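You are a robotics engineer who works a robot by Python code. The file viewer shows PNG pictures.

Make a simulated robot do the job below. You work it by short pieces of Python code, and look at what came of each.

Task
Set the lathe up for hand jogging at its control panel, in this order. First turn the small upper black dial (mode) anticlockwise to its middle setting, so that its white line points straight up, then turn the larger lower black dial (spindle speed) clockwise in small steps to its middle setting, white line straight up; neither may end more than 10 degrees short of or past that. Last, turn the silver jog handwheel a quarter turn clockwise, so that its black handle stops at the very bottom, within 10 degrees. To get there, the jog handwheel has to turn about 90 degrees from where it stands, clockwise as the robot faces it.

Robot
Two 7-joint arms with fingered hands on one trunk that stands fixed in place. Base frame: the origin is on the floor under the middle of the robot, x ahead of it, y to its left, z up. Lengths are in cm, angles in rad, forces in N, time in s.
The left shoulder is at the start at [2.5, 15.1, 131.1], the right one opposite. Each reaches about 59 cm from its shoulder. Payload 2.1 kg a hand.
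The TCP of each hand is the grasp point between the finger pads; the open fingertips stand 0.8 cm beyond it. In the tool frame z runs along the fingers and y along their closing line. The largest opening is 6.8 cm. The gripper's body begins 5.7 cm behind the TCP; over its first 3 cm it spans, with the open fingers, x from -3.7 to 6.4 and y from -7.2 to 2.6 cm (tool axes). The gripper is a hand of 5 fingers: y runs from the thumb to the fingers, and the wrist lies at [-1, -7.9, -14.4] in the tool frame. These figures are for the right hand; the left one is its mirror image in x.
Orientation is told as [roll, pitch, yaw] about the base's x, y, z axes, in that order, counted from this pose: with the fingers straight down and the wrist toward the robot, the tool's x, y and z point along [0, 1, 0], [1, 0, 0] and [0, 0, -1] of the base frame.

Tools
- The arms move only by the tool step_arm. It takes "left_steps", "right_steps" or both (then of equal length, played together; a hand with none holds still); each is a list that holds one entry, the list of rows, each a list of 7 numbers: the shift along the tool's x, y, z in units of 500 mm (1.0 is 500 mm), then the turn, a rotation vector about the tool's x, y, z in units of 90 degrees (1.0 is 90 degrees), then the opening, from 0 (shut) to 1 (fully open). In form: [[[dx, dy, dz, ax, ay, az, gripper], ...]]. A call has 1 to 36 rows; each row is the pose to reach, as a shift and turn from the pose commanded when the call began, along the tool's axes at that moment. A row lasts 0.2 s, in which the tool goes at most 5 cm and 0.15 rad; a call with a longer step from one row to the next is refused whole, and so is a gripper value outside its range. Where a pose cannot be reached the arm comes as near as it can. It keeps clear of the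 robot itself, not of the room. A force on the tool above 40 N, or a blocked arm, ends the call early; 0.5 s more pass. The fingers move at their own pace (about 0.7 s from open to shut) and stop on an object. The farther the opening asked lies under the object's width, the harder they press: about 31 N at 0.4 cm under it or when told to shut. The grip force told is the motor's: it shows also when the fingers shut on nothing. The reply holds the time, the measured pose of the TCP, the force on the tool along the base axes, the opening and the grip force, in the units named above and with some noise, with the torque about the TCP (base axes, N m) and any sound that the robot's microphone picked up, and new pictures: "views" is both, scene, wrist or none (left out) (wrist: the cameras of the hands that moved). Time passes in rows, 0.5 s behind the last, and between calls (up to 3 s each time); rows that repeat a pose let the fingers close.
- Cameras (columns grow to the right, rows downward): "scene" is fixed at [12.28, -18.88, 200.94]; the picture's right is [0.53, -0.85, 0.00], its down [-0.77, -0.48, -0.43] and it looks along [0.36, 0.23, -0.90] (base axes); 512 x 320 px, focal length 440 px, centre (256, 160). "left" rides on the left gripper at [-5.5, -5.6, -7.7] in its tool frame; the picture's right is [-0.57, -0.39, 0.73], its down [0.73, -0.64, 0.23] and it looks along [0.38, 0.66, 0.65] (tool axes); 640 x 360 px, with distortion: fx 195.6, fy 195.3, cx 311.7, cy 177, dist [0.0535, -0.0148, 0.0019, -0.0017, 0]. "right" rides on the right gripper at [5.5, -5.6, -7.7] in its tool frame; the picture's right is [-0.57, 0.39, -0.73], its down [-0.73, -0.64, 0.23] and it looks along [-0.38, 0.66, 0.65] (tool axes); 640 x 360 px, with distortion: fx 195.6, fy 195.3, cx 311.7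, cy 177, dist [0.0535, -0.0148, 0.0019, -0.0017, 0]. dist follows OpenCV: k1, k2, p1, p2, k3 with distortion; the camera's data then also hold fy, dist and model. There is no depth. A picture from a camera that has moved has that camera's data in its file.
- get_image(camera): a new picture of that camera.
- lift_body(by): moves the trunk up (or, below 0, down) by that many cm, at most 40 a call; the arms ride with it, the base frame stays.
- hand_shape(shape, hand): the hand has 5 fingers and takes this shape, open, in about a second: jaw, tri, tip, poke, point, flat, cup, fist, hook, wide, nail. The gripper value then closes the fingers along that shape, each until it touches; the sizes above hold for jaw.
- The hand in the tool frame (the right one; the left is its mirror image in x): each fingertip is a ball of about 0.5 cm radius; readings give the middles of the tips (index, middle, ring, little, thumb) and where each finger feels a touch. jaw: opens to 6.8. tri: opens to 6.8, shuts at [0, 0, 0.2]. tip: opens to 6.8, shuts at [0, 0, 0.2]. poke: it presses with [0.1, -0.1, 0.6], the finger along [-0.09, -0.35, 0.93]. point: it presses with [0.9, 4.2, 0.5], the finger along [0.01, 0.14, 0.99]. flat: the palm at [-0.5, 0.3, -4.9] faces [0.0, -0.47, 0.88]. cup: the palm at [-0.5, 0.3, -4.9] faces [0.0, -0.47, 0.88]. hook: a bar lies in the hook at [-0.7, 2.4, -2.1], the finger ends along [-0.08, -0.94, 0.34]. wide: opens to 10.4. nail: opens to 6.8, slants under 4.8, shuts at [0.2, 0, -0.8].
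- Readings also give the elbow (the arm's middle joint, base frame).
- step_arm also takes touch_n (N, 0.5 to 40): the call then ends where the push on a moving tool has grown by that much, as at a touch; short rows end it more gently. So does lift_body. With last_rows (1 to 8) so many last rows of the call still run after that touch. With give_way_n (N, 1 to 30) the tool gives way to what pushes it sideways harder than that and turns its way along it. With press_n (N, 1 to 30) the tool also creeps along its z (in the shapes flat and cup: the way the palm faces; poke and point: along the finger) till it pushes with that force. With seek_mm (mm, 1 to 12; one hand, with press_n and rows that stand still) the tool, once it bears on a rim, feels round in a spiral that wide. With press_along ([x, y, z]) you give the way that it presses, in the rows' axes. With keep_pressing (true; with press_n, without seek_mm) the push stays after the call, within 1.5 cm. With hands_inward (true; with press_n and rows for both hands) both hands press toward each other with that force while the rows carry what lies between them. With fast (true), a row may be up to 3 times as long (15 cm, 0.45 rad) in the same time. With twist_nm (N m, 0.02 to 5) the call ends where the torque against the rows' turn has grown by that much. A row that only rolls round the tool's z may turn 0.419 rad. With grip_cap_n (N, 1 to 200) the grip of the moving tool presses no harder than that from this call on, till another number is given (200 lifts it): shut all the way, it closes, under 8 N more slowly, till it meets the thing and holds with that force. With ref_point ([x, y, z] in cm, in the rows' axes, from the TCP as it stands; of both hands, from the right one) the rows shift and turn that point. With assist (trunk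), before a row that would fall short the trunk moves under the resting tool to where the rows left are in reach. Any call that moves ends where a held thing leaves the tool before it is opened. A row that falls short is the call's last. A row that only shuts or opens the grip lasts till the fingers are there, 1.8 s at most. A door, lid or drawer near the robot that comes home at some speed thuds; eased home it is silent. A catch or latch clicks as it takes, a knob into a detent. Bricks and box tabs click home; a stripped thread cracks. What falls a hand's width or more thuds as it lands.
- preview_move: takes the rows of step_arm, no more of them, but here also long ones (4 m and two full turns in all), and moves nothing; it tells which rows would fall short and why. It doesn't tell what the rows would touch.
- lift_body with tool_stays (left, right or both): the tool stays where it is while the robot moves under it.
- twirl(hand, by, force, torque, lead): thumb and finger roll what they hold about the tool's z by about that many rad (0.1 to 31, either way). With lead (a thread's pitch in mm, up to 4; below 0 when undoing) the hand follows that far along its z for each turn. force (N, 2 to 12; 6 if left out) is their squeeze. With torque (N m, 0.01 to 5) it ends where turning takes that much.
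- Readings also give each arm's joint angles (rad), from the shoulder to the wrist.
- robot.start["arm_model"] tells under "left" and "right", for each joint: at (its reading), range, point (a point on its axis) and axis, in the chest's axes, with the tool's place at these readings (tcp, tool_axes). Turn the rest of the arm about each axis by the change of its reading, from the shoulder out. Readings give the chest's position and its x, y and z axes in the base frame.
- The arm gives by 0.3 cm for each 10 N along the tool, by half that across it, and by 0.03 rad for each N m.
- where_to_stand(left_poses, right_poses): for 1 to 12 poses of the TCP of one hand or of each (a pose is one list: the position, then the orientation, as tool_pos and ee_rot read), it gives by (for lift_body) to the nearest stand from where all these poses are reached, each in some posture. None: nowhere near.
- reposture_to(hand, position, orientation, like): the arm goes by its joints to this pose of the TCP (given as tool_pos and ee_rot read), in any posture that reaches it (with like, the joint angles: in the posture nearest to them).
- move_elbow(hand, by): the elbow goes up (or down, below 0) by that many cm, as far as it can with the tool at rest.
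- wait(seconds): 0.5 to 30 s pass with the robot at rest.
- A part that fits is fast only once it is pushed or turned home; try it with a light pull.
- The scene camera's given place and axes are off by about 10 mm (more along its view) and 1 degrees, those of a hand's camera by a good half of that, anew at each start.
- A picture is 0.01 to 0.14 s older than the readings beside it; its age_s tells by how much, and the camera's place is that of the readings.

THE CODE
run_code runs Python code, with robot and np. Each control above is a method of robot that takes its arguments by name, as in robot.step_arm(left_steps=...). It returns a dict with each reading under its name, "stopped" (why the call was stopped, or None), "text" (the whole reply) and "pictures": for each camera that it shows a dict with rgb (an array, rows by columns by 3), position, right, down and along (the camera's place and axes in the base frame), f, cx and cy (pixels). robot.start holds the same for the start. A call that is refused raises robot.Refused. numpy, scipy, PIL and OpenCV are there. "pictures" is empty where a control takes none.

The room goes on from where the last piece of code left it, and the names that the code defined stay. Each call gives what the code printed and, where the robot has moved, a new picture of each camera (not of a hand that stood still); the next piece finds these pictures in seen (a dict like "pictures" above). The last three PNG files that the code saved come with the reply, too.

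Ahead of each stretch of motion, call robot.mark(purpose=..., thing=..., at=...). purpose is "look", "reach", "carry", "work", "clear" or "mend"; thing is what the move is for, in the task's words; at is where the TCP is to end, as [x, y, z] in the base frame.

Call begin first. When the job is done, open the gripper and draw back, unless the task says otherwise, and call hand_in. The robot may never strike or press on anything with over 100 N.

Request:
begin()

```text
The code runs in /workdir/runs/start0.
time_s: 0.0
left_tool_pos: [36.12, 10.58, 141.57]
left_ee_rot: [0.001, 0.001, -0.002]
left_force: [-0.1, -0.8, -0.3]
left_ft_torque: [0.01, -0.01, -0.01]
left_opening: 6.79
left_gripper_force: 0.1
left_shape: jaw
left_fingertips: [[-0.47, 3.84, 0.22], [0.67, 3.92, 0.29], [1.82, 3.95, 0.0], [2.74, 3.71, -1.17], [0.02, -3.87, 0.12]]
left_joint angles: [2.011, 0.457, -0.951, 1.381, 1.239, -2.021, 0.778]
left_elbow: [20.42, 22.81, 140.83]
right_tool_pos: [35.69, -14.32, 141.07]
right_ee_rot: [0.0, -0.001, 0.003]
right_force: [0.4, 0.1, -0.1]
right_ft_torque: [-0.02, -0.01, -0.01]
right_opening: 6.8
right_gripper_force: 0.1
right_shape: jaw
right_fingertips: [[0.44, 3.79, 0.2], [-0.67, 3.88, 0.23], [-1.8, 3.93, 0.01], [-2.82, 3.7, -1.28], [0.0, -3.9, 0.12]]
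right_joint angles: [1.983, 0.593, -0.929, 1.45, 1.271, -2.021, 0.717]
right_elbow: [19.88, -25.56, 140.01]
trunk travel left (down, up): [-55.0, 35.4]
chest position: [1.16, -0.07, 131.13]
chest axes: [[0.9997, -0.0002, -0.0262], [0.0002, 1.0, 0.0002], [0.0262, -0.0003, 0.9997]]
at 0 s; pictures: scene, right, left
```

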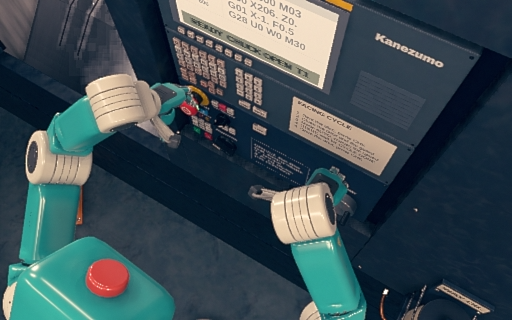

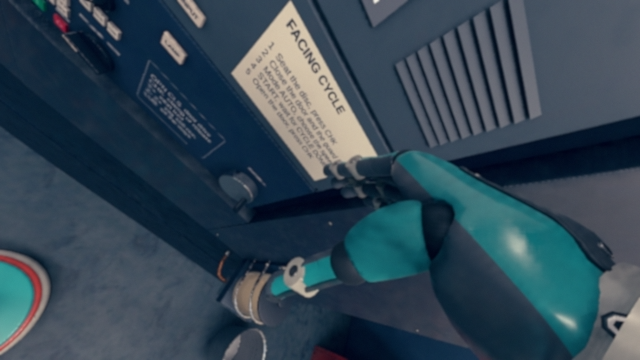

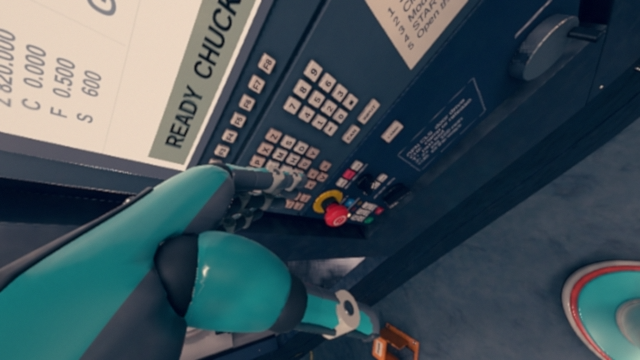

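```python
from PIL import Image
import json
print(robot.start.keys())
for k,p in robot.start['pictures'].items():
    print(k,{a:(b if a!='rgb' else b.shape) for a,b in p.items()})
print(robot.start['arm_model'])
def show(rgb,box=None,s=3,name='a.png',gamma=1.0):
    im=Image.fromarray(np.uint8(255*(rgb/255.)**gamma))
    if box: im=im.crop(box)
    im=im.resize((im.width*s,im.height*s),Image.BICUBIC); im.save(name)
P=robot.start['pictures']
show(P['scene']['rgb'],(140,40,400,260),5,'a.png',0.6)
show(P['left']['rgb'],(280,0,640,260),4,'b.png',0.6)
show(P['right']['rgb'],(0,0,320,260),4,'c.png',0.6)
```

```text
dict_keys(['stopped', 'text', 'time_s', 'left_tool_pos', 'left_ee_rot', 'left_force', 'left_ft_torque', 'left_opening', 'left_gripper_force', 'left_shape', 'left_fingertips', 'left_joint angles', 'left_elbow', 'right_tool_pos', 'right_ee_rot', 'right_force', 'right_ft_torque', 'right_opening', 'right_gripper_force', 'right_shape', 'right_fingertips', 'right_joint angles', 'right_elbow', 'trunk travel left (down, up)', 'chest position', 'chest axes', 'pictures', 'arm_model'])
scene {'position': array([ 12.28, -18.88, 200.94]), 'right': array([ 0.5286, -0.8489,  0.    ]), 'down': array([-0.7673, -0.4778, -0.4277]), 'along': array([ 0.3631,  0.2261, -0.9039]), 'f': 439.6, 'cx': 256.0, 'cy': 160.0, 'age_s': 0.086, 'rgb': (320, 512, 3)}
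right {'position': array([ 30.11,  -8.69, 148.7 ]), 'right': array([ 0.3872, -0.5674,  0.7268]), 'down': array([-0.6411, -0.7321, -0.2301]), 'along': array([ 0.6626, -0.3769, -0.6472]), 'f': 195.6, 'cx': 311.7, 'cy': 177.0, 'fy': 195.3, 'dist': array([ 0.0535, -0.0148,  0.0019, -0.0017,  0.    ]), 'model': 'radial', 'age_s': 0.053, 'rgb': (360, 640, 3)}
left {'position': array([ 30.59,   5.11, 149.43]), 'right': array([-0.3879, -0.5667, -0.7269]), 'down': array([-0.6419,  0.7322, -0.2282]), 'along': array([ 0.6615,  0.3781, -0.6477]), 'f': 195.6, 'cx': 311.7, 'cy': 177.0, 'fy': 195.3, 'dist': array([ 0.0535, -0.0148,  0.0019, -0.0017,  0.    ]), 'model': 'radial', 'age_s': 0.032, 'rgb': (360, 640, 3)}
{'left': {'at': [2.01079, 0.4578, -0.95051, 1.37986, 1.23866, -2.02196, 0.77911], 'range': [[-1.15192, 2.96706], [-0.40143, 2.56563], [-2.56563, 2.56563], [0.03491, 2.51327], [-2.86234, 2.86234], [-2.00713, 2.00713], [-3.00197, 3.00197]], 'point': [[1.44, 9.2, 0.01], [1.44, 15.12, 0.01], [6.75, 18.01, 2.54], [19.32, 22.92, 10.16], [22.77, 20.29, 15.56], [25.88, 11.62, 25.71], [29.32, 11.62, 21.42]], 'axis': [[0.0, -1.0, 0.0002], [-0.4298, 0.0002, 0.9029], [-0.8099, -0.4421, -0.3854], [0.5818, -0.5216, -0.6241], [-0.2272, 0.6326, -0.7404], [-0.5486, -0.7113, -0.4394], [-0.6251, -0.0001, 0.7806]], 'slides': [False, False, False, False, False, False, False], 'tcp': [34.22, 10.63, 11.57], 'tool_axes': [[0.0001, 1.0, 0.0002], [0.9996, -0.0002, 0.0295], [0.0295, 0.0002, -0.9996]]}, 'right': {'at': [1.98304, 0.59341, -0.92886, 1.45019, 1.2699, -2.02127, 0.71663], 'range': [[-1.15192, 2.96706], [-0.40143, 2.56563], [-2.56563, 2.56563], [0.03491, 2.51327], [-2.86234, 2.86234], [-2.00713, 2.00713], [-3.00197, 3.00197]], 'point': [[1.44, -9.14, 0.02], [1.44, -15.05, 0.02], [6.41, -18.72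, 2.22], [18.42, -25.58, 9.2], [21.94, -23.37, 14.75], [25.47, -15.25, 25.22], [28.91, -15.26, 20.92]], 'axis': [[0.0, -1.0, 0.0002], [0.4046, -0.0002, -0.9145], [0.7581, -0.5591, 0.3356], [-0.6303, -0.4962, 0.5971], [0.2574, 0.5921, 0.7636], [0.5128, -0.7535, 0.4114], [0.6253, -0.0006, -0.7804]], 'slides': [False, False, False, False, False, False, False], 'tcp': [33.81, -14.27, 11.07], 'tool_axes': [[-0.0002, 1.0, -0.001], [0.9996, 0.0003, 0.0297], [0.0297, -0.001, -0.9996]]}}
at 0 s; pictures: a.png, b.png, c.png
```

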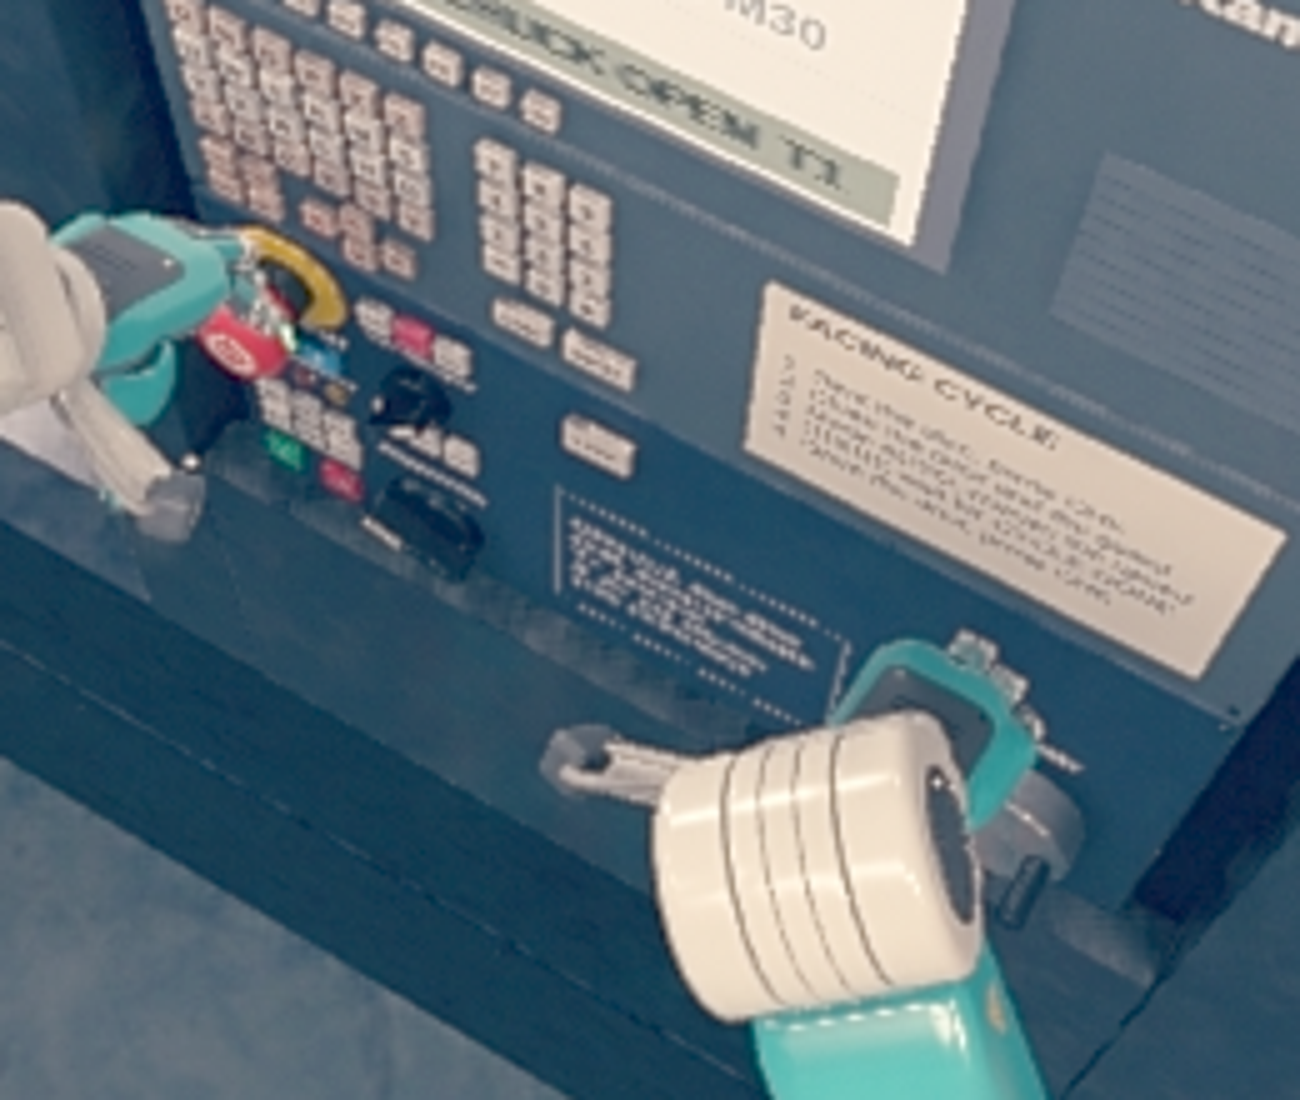

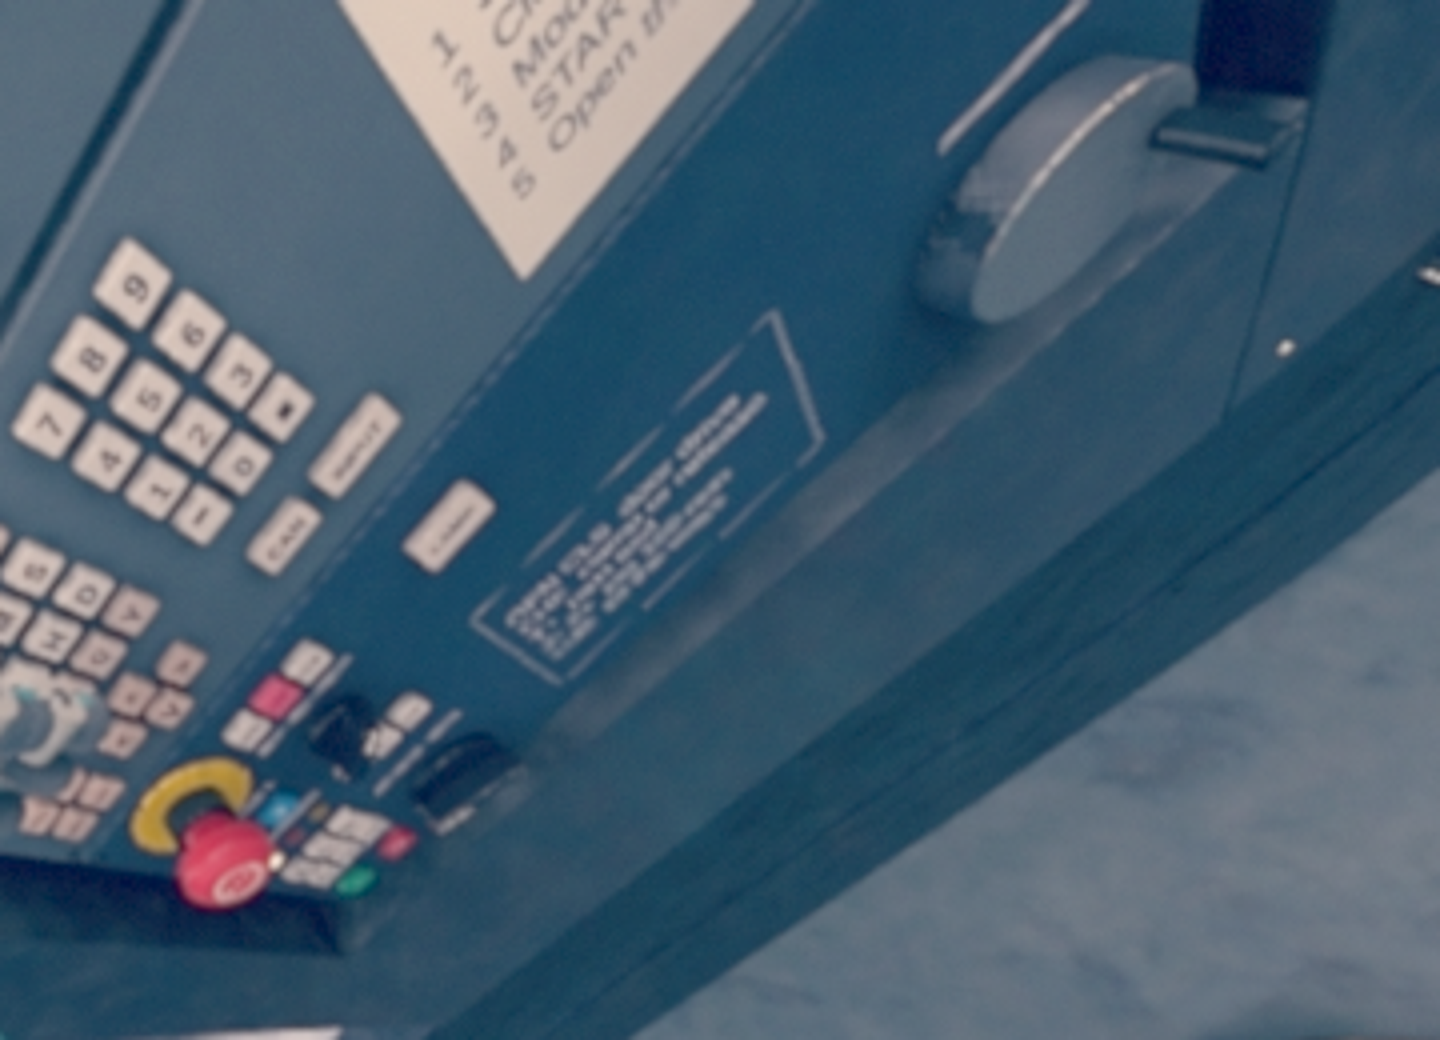

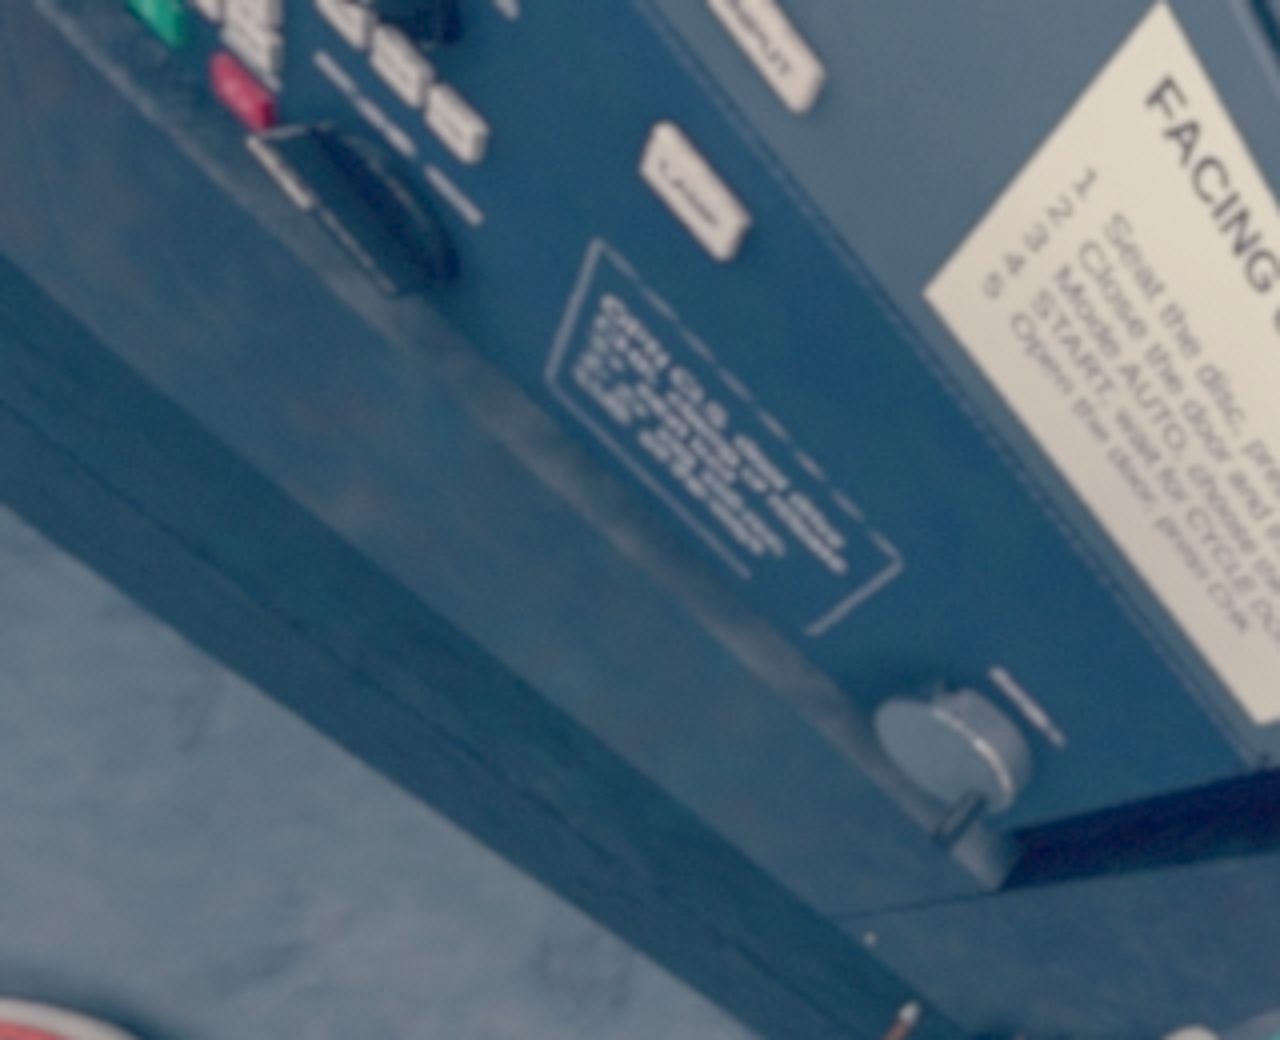

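```python
import cv2
from scipy.spatial.transform import Rotation as Rot
from scipy.optimize import least_squares
np.set_printoptions(precision=3,suppress=True,linewidth=150)
def Kof(p): return np.array([[p['f'],0,p['cx']],[0,p.get('fy',p['f']),p['cy']],[0,0,1.]])
def Rof(p):
    R=np.array([p['right'],p['down'],p['along']]).T
    u,_,v=np.linalg.svd(R); return u@v
def ray(p,uv):
    d=np.array(p.get('dist',np.zeros(5)),float)
    n=cv2.undistortPointsIter(np.array([[uv]],float),Kof(p),d,None,None,(3,100,1e-9))[0,0]
    v=Rof(p)@np.array([n[0],n[1],1]); return np.array(p['position'],float),v/np.linalg.norm(v)
def proj(p,X):
    X=np.atleast_2d(X).astype(float)
    Xc=(X-p['position'])@Rof(p)
    d=np.array(p.get('dist',np.zeros(5)),float)
    return cv2.projectPoints(Xc,np.zeros(3),np.zeros(3),Kof(p),d)[0][:,0]
def tri(obs):
    A=np.zeros((3,3));b=np.zeros(3)
    rs=[ray(p,uv) for p,uv in obs]
    for o,d in rs:
        M=np.eye(3)-np.outer(d,d);A+=M;b+=M@o
    X=np.linalg.solve(A,b)
    return X,[round(float(np.linalg.norm(np.cross(X-o,d))),2) for o,d in rs]
S=lambda x,y:(P['scene'],(140+x/5-.5,40+y/5-.5))
L=lambda x,y:(P['left'],(280+x/4-.5,y/4-.5))
Rr=lambda x,y:(P['right'],(x/4-.5,y/4-.5))
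pts={'labelBL':[S(745,448),L(523,281),Rr(922,293)],
'labelTL':[S(768,281),Rr(1162,0)],
'labelBR':[S(1198,680),Rr(1260,724)],
'lamp':[S(597,447),L(449,526),Rr(692,192)],
'boxTL':[S(558,487),L(472,620),Rr(598,242)],
'boxBL':[S(557,592),L(560,682),Rr(548,378)],
'boxTR':[S(849,642),L(775,312),Rr(902,565)],
'boxBR':[L(822,438),Rr(812,634)],
'red':[S(341,481),L(396,843),Rr(242,92)],
'green':[S(284,450),L(355,882),Rr(157,12)],
'bigdial_white_tip':[S(364,521),L(437,829),Rr(252,142)],
'bigdial_white_ctr':[S(402,546),L(472,810),Rr(308,204)],
'handle_tip':[S(1012,918),L(1270,148),Rr(942,836)],
'handle_base':[S(1036,864),L(1160,130),Rr(975,800)],
'wheelface':[L(1080,195),Rr(945,757)],
'estop':[S(230,351),L(238,881)],
'smalldial':[S(405,400),L(345,740)],
}
for k,o in pts.items():
    print(k,*tri(o), tri([x for x in o if x[0] is not P['scene']])[0] if len([x for x in o if x[0] is not P['scene']])>1 else '')
```

```text
labelBL [ 50.794  -2.429 127.789] [0.3, 0.29, 0.54] [ 51.59   -2.481 127.169]
labelTL [ 49.981  -2.892 139.991] [0.26, 0.26] 
labelBR [ 50.338 -21.055 128.854] [0.1, 0.1] 
lamp [ 50.613   4.094 122.442] [0.47, 0.34, 0.66] [ 51.54    4.328 121.618]
boxTL [ 51.355   6.566 115.403] [0.46, 0.33, 0.67] [ 52.113   6.827 114.627]
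boxBL [ 51.365   6.744 104.629] [0.55, 0.36, 0.81] [ 51.913   6.929 104.106]
boxTR [ 50.983  -8.26  116.091] [0.21, 0.43, 0.64] [ 51.473  -8.408 115.504]
boxBR [ 51.532  -8.415 104.723] [0.51, 0.51] [ 51.532  -8.415 104.723]
red [ 50.928  19.378 104.814] [0.76, 0.55, 0.85] [ 52.114  20.472 103.085]
green [ 51.268  23.27  103.912] [0.82, 0.65, 0.83] [ 52.895  25.048 101.284]
bigdial_white_tip [ 49.047  16.523 106.482] [0.77, 0.45, 0.76] [ 49.933  17.283 105.32 ]
bigdial_white_ctr [ 49.143  14.596 105.502] [0.71, 0.55, 0.87] [ 49.774  15.161 104.754]
handle_tip [ 45.974 -19.632 109.721] [0.05, 0.62, 0.65] [ 45.863 -19.474 110.039]
handle_base [ 48.678 -19.5   109.904] [0.1, 0.41, 0.5] [ 48.997 -19.795 109.318]
wheelface [ 49.01  -16.847 110.207] [0.52, 0.52] [ 49.01  -16.847 110.207]
estop [ 43.587  17.33  127.473] [0.4, 0.4] 
smalldial [ 50.523  14.344 116.85 ] [0.3, 0.3]
at 0 s; pictures: none, as the robot has not moved
```

```python
def avg(cam,n=8):
    ps=[robot.get_image(camera=cam)['pictures'][cam] for _ in range(n)]
    p=dict(ps[-1]); p['rgb']=np.mean([q['rgb'].astype(float) for q in ps],0)
    p['position']=np.mean([q['position'] for q in ps],0)
    for k in('right','down','along'): p[k]=np.mean([q[k] for q in ps],0)
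    return p
A0={c:avg(c) for c in('scene','left','right')}
def rect(p,x,yr,zr,s=40,gamma=0.55):
    ys=np.arange(yr[1],yr[0],-1/s); zs=np.arange(zr[1],zr[0],-1/s)
    Y,Z=np.meshgrid(ys,zs)
    uv=proj(p,np.stack([np.full(Y.size,x),Y.ravel(),Z.ravel()],1)).reshape(*Y.shape,2).astype(np.float32)
    im=cv2.remap(p['rgb'].astype(np.float32),uv[...,0],uv[...,1],cv2.INTER_CUBIC)
    return np.uint8(255*np.clip(im/255,0,1)**gamma)
Image.fromarray(np.hstack([rect(A0[c],51.3,(2,28),(98,130),20) for c in A0])).save('a.png')
show(A0['scene']['rgb'],(200,100,250,165),16,'b.png',0.45)
show(A0['left']['rgb'],(340,155,420,225),14,'c.png',0.45)
```

```text
at 0 s; pictures: a.png, b.png, c.png
```

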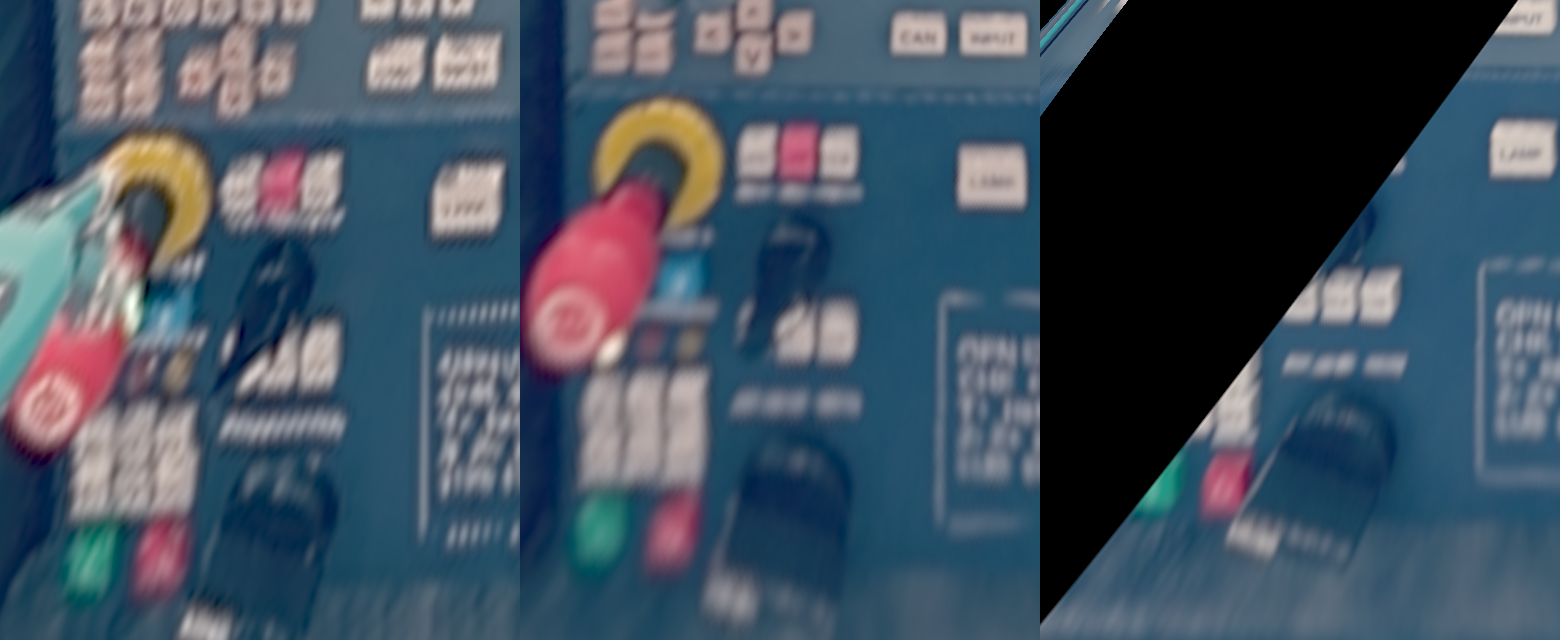

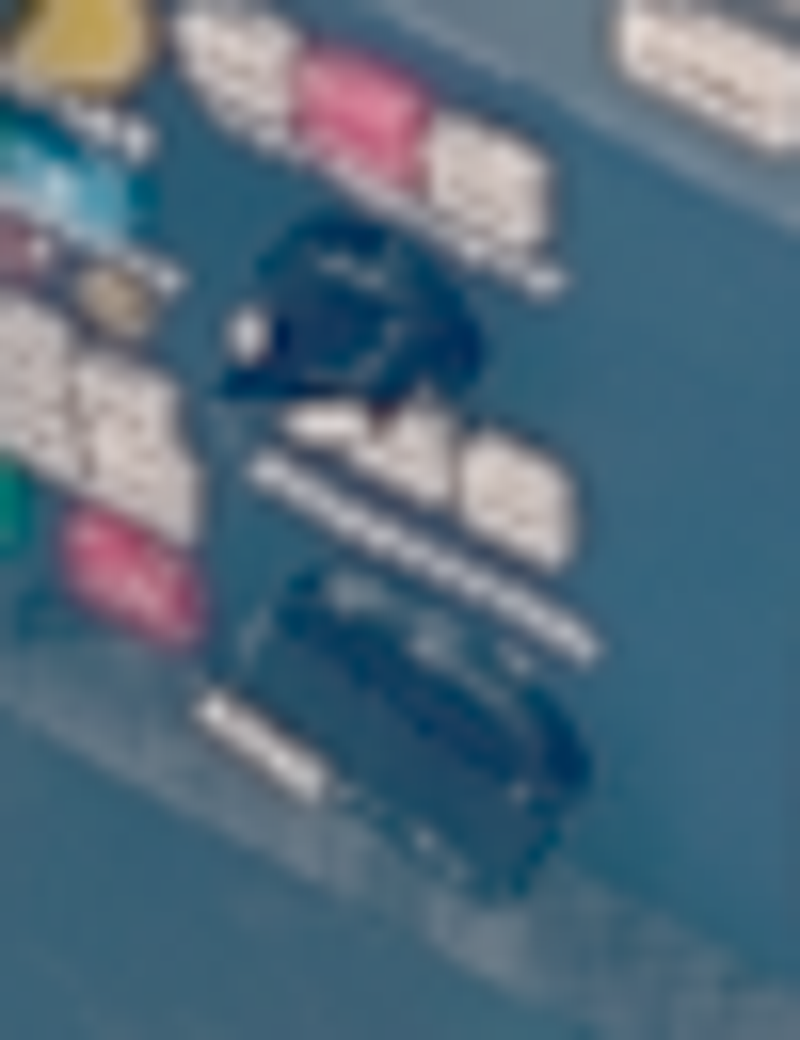

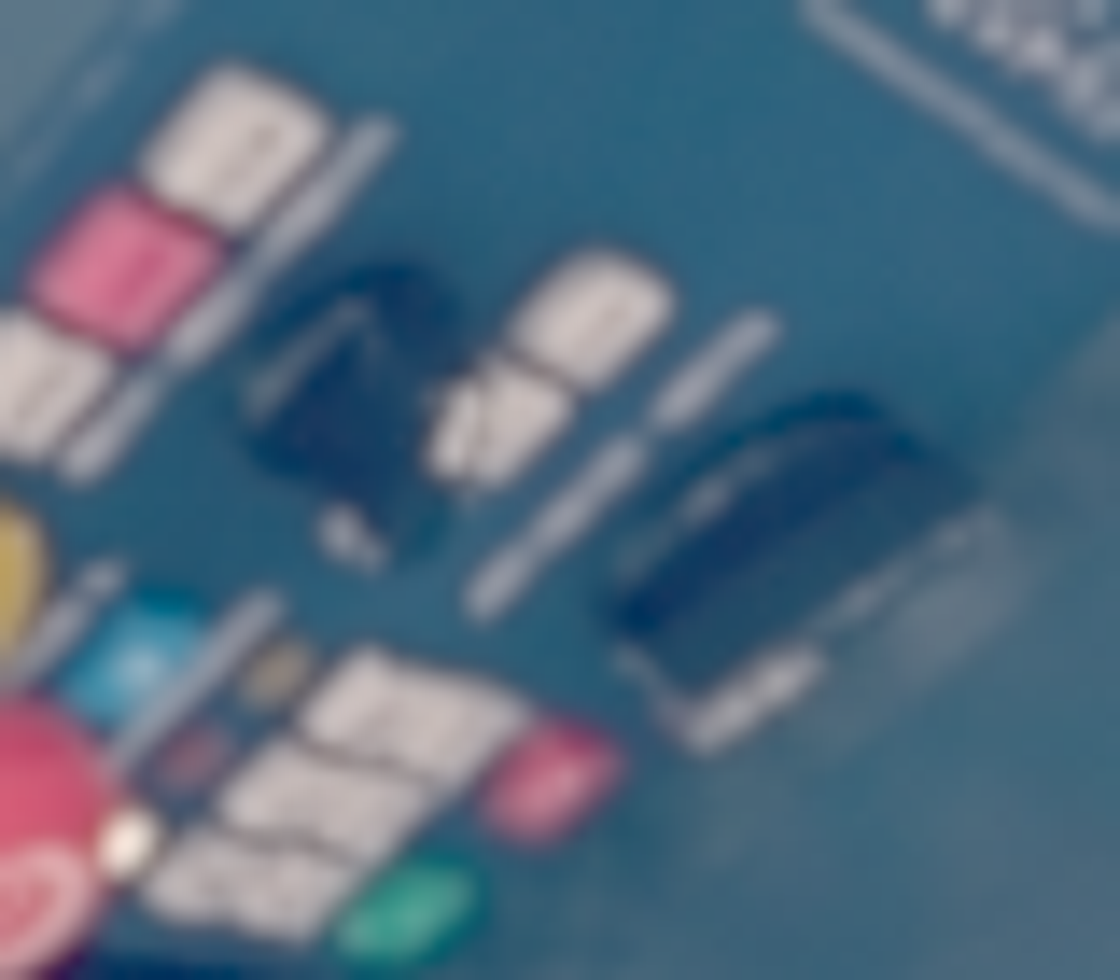

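```python
R0=np.array([[0,1,0],[1,0,0],[0,0,-1.]]).T
def e2R(e): return Rot.from_euler('xyz',e).as_matrix()@R0
def R2e(R):
    import warnings
    with warnings.catch_warnings():
        warnings.simplefilter('ignore'); return Rot.from_matrix(R@R0.T).as_euler('xyz')
# facing the panel; th = clockwise turn (deg, as the robot sees it) from tool y = +Y
Rf=np.array([[0,0,-1],[0,1,0],[1,0,0.]]).T
def Rface(th): return Rot.from_rotvec([np.radians(th),0,0]).as_matrix()@Rf
def pose(p,R): return [float(v) for v in list(p)+list(R2e(R))]
pts['estop_base']=[L(192,805),S(285,280)]
for nm,o in {'sm_white':[(A0['scene'],(200+248/16-.5,100+335/16-.5)),(A0['left'],(340+345/14-.5,155+535/14-.5))]}.items(): print(nm,*tri(o))
def onx(p,uv,x):
    o,d=ray(p,uv); return o+d*(x-o[0])/d[0]
for x in (44,45,46,47): print('estop',x,onx(*L(238,881),x),onx(*S(230,351),x))
LP=[pose([49.5,14.4,116.7],Rface(t)) for t in(45,0)]+[pose([41,14.4,116.7],Rface(40))]
LP1=LP+[pose([49.5,14.4,106],Rface(t)) for t in(-90,-45,0)]
LP2=LP+[pose([49.5,14.4,106],Rface(t)) for t in(90,135,180)]
RP=[pose([47,-17-2.7*np.cos(np.radians(a)),110-2.7*np.sin(np.radians(a))],Rface(180-45)) for a in(0,45,90)]
for lp in(LP1,LP2):
    print(robot.where_to_stand(left_poses=lp))
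print(robot.where_to_stand(right_poses=RP))
```

```text
sm_white [ 50.5    16.076 115.122] [0.43, 0.43]
estop 44 [ 44.     18.265 126.53 ] [ 44.     17.24  126.865]
estop 45 [ 45.     19.246 124.822] [ 45.     18.379 124.53 ]
estop 46 [ 46.     20.227 123.114] [ 46.     19.518 122.195]
estop 47 [ 47.     21.208 121.407] [ 47.     20.656 119.859]
{'stopped': None, 'text': 'by: -20.0', 'by': -20.0, 'pictures': {}}
{'stopped': None, 'text': 'by: -20.0', 'by': -20.0, 'pictures': {}}
{'stopped': None, 'text': 'by: -20.0', 'by': -20.0, 'pictures': {}}
at 0 s; pictures: scene
```

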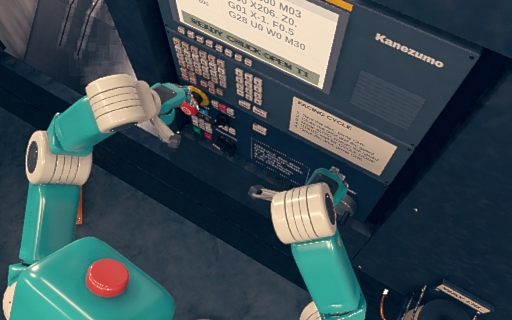

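```python
AM=robot.start['arm_model']
def fk(side,q,cp,cR):
    m=AM[side]; R=np.eye(3); t=np.zeros(3); pts=[]
    for i in range(7):
        a=np.array(m['axis'][i]);a/=np.linalg.norm(a); p=np.array(m['point'][i])
        pts.append(cp+cR@(R@p+t))
        Ri=Rot.from_rotvec(a*(q[i]-m['at'][i])).as_matrix()
        t=t+R@(p-Ri@p); R=R@Ri
    T=np.array(m['tool_axes']).T
    return cp+cR@(R@np.array(m['tcp'])+t), cR@R@T, pts
def ik(side,p,R,q0,cp,cR,w=0.02):
    rg=np.array(AM[side]['range'])
    q0=np.clip(q0,rg[:,0]+1e-3,rg[:,1]-1e-3)
    def f(q):
        a,B,_=fk(side,q,cp,cR)
        return np.r_[a-p,20*Rot.from_matrix(B@R.T).as_rotvec(),w*(q-q0)*10,0.05*((q-rg.mean(1))/(np.ptp(rg,axis=1)/2))**3*5]
    r=least_squares(f,q0,bounds=(rg[:,0],rg[:,1]))
    return r.x,np.linalg.norm(r.fun[:6])
cp=np.array(robot.start['chest position']);cR=np.array(robot.start['chest axes']).T
print(fk('left',robot.start['left_joint angles'],cp,cR)[:2])
from scipy.spatial.transform import Slerp
def interp(p0,Ra,p1,Rb,n):
    s=Slerp([0,1],Rot.from_matrix([Ra,Rb]))
    return [(np.array(p0)+(np.array(p1)-np.array(p0))*t,s(t).as_matrix()) for t in np.linspace(0,1,n+1)[1:]]
def trace(side,way,dz):
    c=cp+[0,0,dz]; q=np.array(robot.start[side+'_joint angles']); p=np.array(robot.start[side+'_tool_pos'])+[0,0,dz];R=e2R(robot.start[side+'_ee_rot'])
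    for p1,R1 in way:
        em=0
        for a,B in interp(p,R,p1,R1,6):
            q,e=ik(side,a,B,q,c,cR);em=max(em,e)
        p,R=p1,R1
        print(np.array(p1),q,'err %.2f'%em,'elbow',fk(side,q,c,cR)[2][3])
for dz in(-15,-20):
  for ts in((-90,-45,0),(90,135,180)):
    print(dz,ts)
    trace('left',[([41,14.4,116.7],Rface(40)),([49.5,14.4,116.7],Rface(40)),([49.5,14.4,116.7],Rface(0)),([45,14.4,116.7],Rface(0)),([45,14.4,106],Rface(ts[0]))]+[([49.5,14.4,106],Rface(t)) for t in ts],dz)
```

```text
(array([ 35.668,  10.501, 141.803]), array([[ 0.003,  1.   ,  0.004],
       [ 1.   , -0.003,  0.002],
       [ 0.002,  0.004, -1.   ]]))
-15 (-90, -45, 0)
[ 41.   14.4 116.7] [ 0.977  0.678 -1.102  2.101 -0.827 -1.653  2.22 ] err 0.01 elbow [ 18.327  26.978 106.403]
[ 49.5  14.4 116.7] [ 0.818  0.243 -0.576  1.557 -1.097 -1.046  2.16 ] err 0.00 elbow [ 19.484  18.949 102.559]
[ 49.5  14.4 116.7] [ 0.881  0.002 -0.39   1.546 -0.898 -1.299  2.352] err 0.00 elbow [ 20.686  14.127 103.624]
[ 45.   14.4 116.7] [ 0.743  0.018 -0.404  1.854 -0.911 -1.414  2.218] err 0.00 elbow [ 18.789  14.432 101.23 ]
[ 45.   14.4 106. ] [ 0.606 -0.238  0.112  1.928 -0.184 -1.556  2.956] err 0.00 elbow [16.445 10.173 99.727]
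[ 49.5  14.4 106. ] [ 0.763 -0.223  0.16   1.622 -0.189 -1.404  2.972] err 0.01 elbow [ 18.894  10.614 102.015]
[ 49.5  14.4 106. ] [ 0.69  -0.129 -0.167  1.544 -0.653 -1.275  2.811] err 0.00 elbow [ 17.95   11.815 100.69 ]
[ 49.5  14.4 106. ] [ 0.638  0.01  -0.413  1.4   -1.111 -1.125  2.706] err 0.00 elbow [17.13  14.237 99.615]
-15 (90, 135, 180)
[ 41.   14.4 116.7] [ 0.977  0.678 -1.102  2.101 -0.827 -1.653  2.22 ] err 0.01 elbow [ 18.327  26.978 106.403]
[ 49.5  14.4 116.7] [ 0.818  0.243 -0.576  1.557 -1.097 -1.046  2.16 ] err 0.00 elbow [ 19.484  18.949 102.559]
[ 49.5  14.4 116.7] [ 0.881  0.002 -0.39   1.546 -0.898 -1.299  2.352] err 0.00 elbow [ 20.686  14.127 103.624]
[ 45.   14.4 116.7] [ 0.743  0.018 -0.404  1.854 -0.911 -1.414  2.218] err 0.00 elbow [ 18.789  14.432 101.23 ]
[ 45.   14.4 106. ] [ 0.55   0.619 -0.842  1.571 -1.691 -0.914  2.266] err 0.00 elbow [ 13.595  26.178 100.645]
[ 49.5  14.4 106. ] [ 0.808  0.54  -1.056  1.237 -1.65  -0.978  2.436] err 0.00 elbow [ 17.561  24.378 102.956]
[ 49.5  14.4 106. ] [ 1.064  0.785 -1.409  1.325 -1.793 -0.74   2.149] err 0.00 elbow [ 17.684  28.715 107.772]
[ 49.5  14.4 106. ] [ 1.382  0.914 -1.665  1.474 -1.917 -0.279  1.801] err 0.00 elbow [ 17.557  30.803 112.669]
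-20 (-90, -45, 0)
[ 41.   14.4 116.7] [ 1.202  0.695 -1.13   2.134 -0.636 -1.713  2.149] err 0.01 elbow [ 19.888  27.276 105.156]
[ 49.5  14.4 116.7] [ 0.961  0.254 -0.582  1.588 -0.936 -1.096  2.005] err 0.00 elbow [ 21.208  19.187 100.134]
[ 49.5  14.4 116.7] [ 1.044 -0.002 -0.386  1.522 -0.817 -1.378  2.249] err 0.00 elbow [ 22.467  14.039 101.723]
[ 45.   14.4 116.7] [ 0.923 -0.001 -0.386  1.831 -0.842 -1.507  2.1  ] err 0.00 elbow [21.191 14.076 99.393]
[ 45.   14.4 106. ] [ 0.788 -0.258  0.129  1.925 -0.234 -1.724  2.932] err 0.01 elbow [19.115  9.787 97.568]
[ 49.5  14.4 106. ] [ 0.919 -0.229  0.167  1.618 -0.22  -1.552  2.968] err 0.01 elbow [20.868 10.505 99.733]
[ 49.5  14.4 106. ] [ 0.828 -0.122 -0.177  1.575 -0.605 -1.426  2.735] err 0.00 elbow [19.946 11.947 97.945]
[ 49.5  14.4 106. ] [ 0.738  0.024 -0.42   1.503 -0.988 -1.218  2.528] err 0.00 elbow [18.707 14.53  96.138]
-20 (90, 135, 180)
[ 41.   14.4 116.7] [ 1.202  0.695 -1.13   2.134 -0.636 -1.713  2.149] err 0.01 elbow [ 19.888  27.276 105.156]
[ 49.5  14.4 116.7] [ 0.961  0.254 -0.582  1.588 -0.936 -1.096  2.005] err 0.00 elbow [ 21.208  19.187 100.134]
[ 49.5  14.4 116.7] [ 1.044 -0.002 -0.386  1.522 -0.817 -1.378  2.249] err 0.00 elbow [ 22.467  14.039 101.723]
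[ 45.   14.4 116.7] [ 0.923 -0.001 -0.386  1.831 -0.842 -1.507  2.1  ] err 0.00 elbow [21.191 14.076 99.393]
[ 45.   14.4 106. ] [ 0.567  0.638 -0.716  1.747 -1.506 -0.776  2.042] err 0.00 elbow [13.856 26.719 96.243]
[ 49.5  14.4 106. ] [ 0.779  0.56  -0.846  1.433 -1.574 -0.783  2.234] err 0.00 elbow [17.241 25.042 98.084]
[ 49.5  14.4 106. ] [ 1.065  0.844 -1.217  1.478 -1.732 -0.533  2.053] err 0.00 elbow [ 17.13   29.786 103.66 ]
[ 49.5  14.4 106. ] [ 1.546  0.956 -1.686  1.551 -1.891 -0.16   1.863] err 0.01 elbow [ 17.24   31.433 110.142]
at 0 s; pictures: none, as the robot has not moved
```

```python
robot.mark(purpose="reach",thing="small upper black dial (mode)",at=[49.5,14.4,116.7])
r=robot.lift_body(by=-20)
print(r['text'])
r=robot.hand_shape(shape='tri',hand='left')
print(r['text'])
last=r
```

```text
time_s: 2.9
left_tool_pos: [36.25, 10.5, 121.65]
left_ee_rot: [0.003, 0.001, -0.002]
left_force: [0.6, -0.1, -0.3]
left_ft_torque: [-0.01, -0.06, 0.0]
left_opening: 6.79
left_gripper_force: 0.0
left_shape: jaw
left_fingertips: [[-0.47, 3.84, 0.22], [0.67, 3.92, 0.29], [1.82, 3.95, 0.0], [2.74, 3.71, -1.17], [0.02, -3.87, 0.12]]
left_joint angles: [2.112, 0.503, -0.997, 1.454, 1.325, -2.019, 0.846]
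left_elbow: [21.34, 23.57, 121.2]
right_tool_pos: [35.76, -14.35, 121.23]
right_ee_rot: [0.0, -0.001, 0.003]
right_force: [1.1, -0.9, 0.1]
right_ft_torque: [0.0, -0.04, -0.02]
right_opening: 6.8
right_gripper_force: 0.0
right_shape: jaw
right_fingertips: [[0.44, 3.79, 0.2], [-0.67, 3.88, 0.23], [-1.8, 3.93, 0.01], [-2.82, 3.7, -1.28], [0.0, -3.9, 0.12]]
right_joint angles: [2.086, 0.639, -0.97, 1.52, 1.351, -2.021, 0.777]
right_elbow: [20.56, -26.5, 120.37]
trunk travel left (down, up): [-35.0, 55.4]
chest position: [2.42, -0.08, 111.13]
chest axes: [[0.9962, 0.0, -0.0876], [0.0, 1.0, 0.0002], [0.0876, -0.0002, 0.9962]]
time_s: 3.8
left_tool_pos: [36.28, 10.51, 121.63]
left_ee_rot: [0.003, 0.001, -0.002]
left_force: [0.8, 0.0, 0.8]
left_ft_torque: [0.0, 0.0, 0.02]
left_opening: 6.43
left_gripper_force: 0.0
left_shape: tri
left_fingertips: [[-0.56, 3.86, 0.2], [0.6, 3.9, 0.34], [1.72, -0.5, -3.27], [2.36, -0.67, -3.54], [0.02, -3.87, 0.12]]
left_joint angles: [2.11, 0.503, -0.997, 1.454, 1.325, -2.019, 0.845]
left_elbow: [21.34, 23.57, 121.2]
right_tool_pos: [35.7, -14.34, 121.14]
right_ee_rot: [0.0, 0.001, 0.003]
right_force: [0.0, 0.3, -0.6]
right_ft_torque: [0.0, -0.02, -0.03]
right_opening: 6.8
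right_gripper_force: 0.0
right_shape: jaw
right_fingertips: [[0.44, 3.79, 0.2], [-0.67, 3.88, 0.23], [-1.8, 3.93, 0.01], [-2.82, 3.7, -1.28], [0.0, -3.9, 0.12]]
right_joint angles: [2.082, 0.639, -0.97, 1.522, 1.351, -2.021, 0.777]
right_elbow: [20.56, -26.5, 120.37]
trunk travel left (down, up): [-35.0, 55.4]
chest position: [2.43, -0.08, 111.13]
chest axes: [[0.9962, 0.0, -0.0876], [0.0, 1.0, 0.0002], [0.0876, -0.0002, 0.9962]]
at 4 s; pictures: scene, right, left
```

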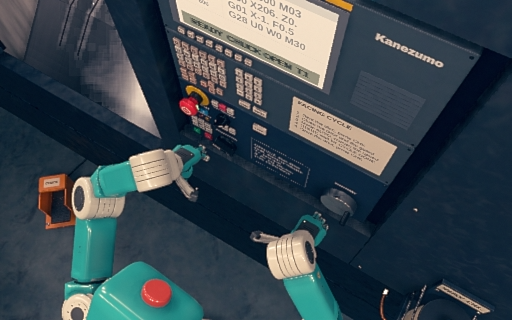

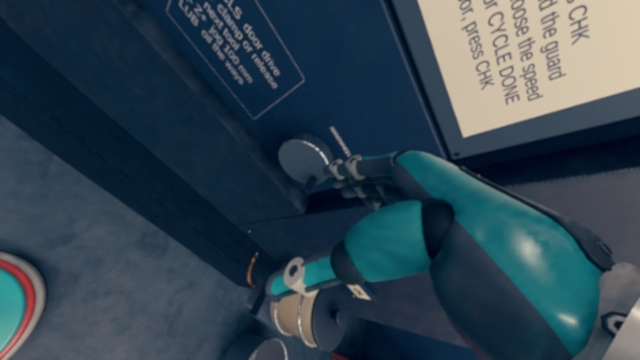

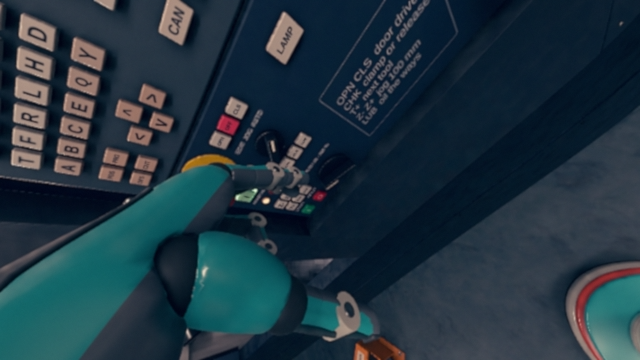

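```python
A1={c:avg(c) for c in('scene','left','right')}
Image.fromarray(np.hstack([rect(A1['left'],x,(2,26),(98,130),30) for x in(51.3,49.0)])).save('a.png')
show(A1['left']['rgb'],(200,80,380,230),7,'b.png',0.5)
show(A1['right']['rgb'],(230,100,370,220),8,'c.png',0.5)
```

```text
at 4 s; pictures: a.png, b.png, c.png
```

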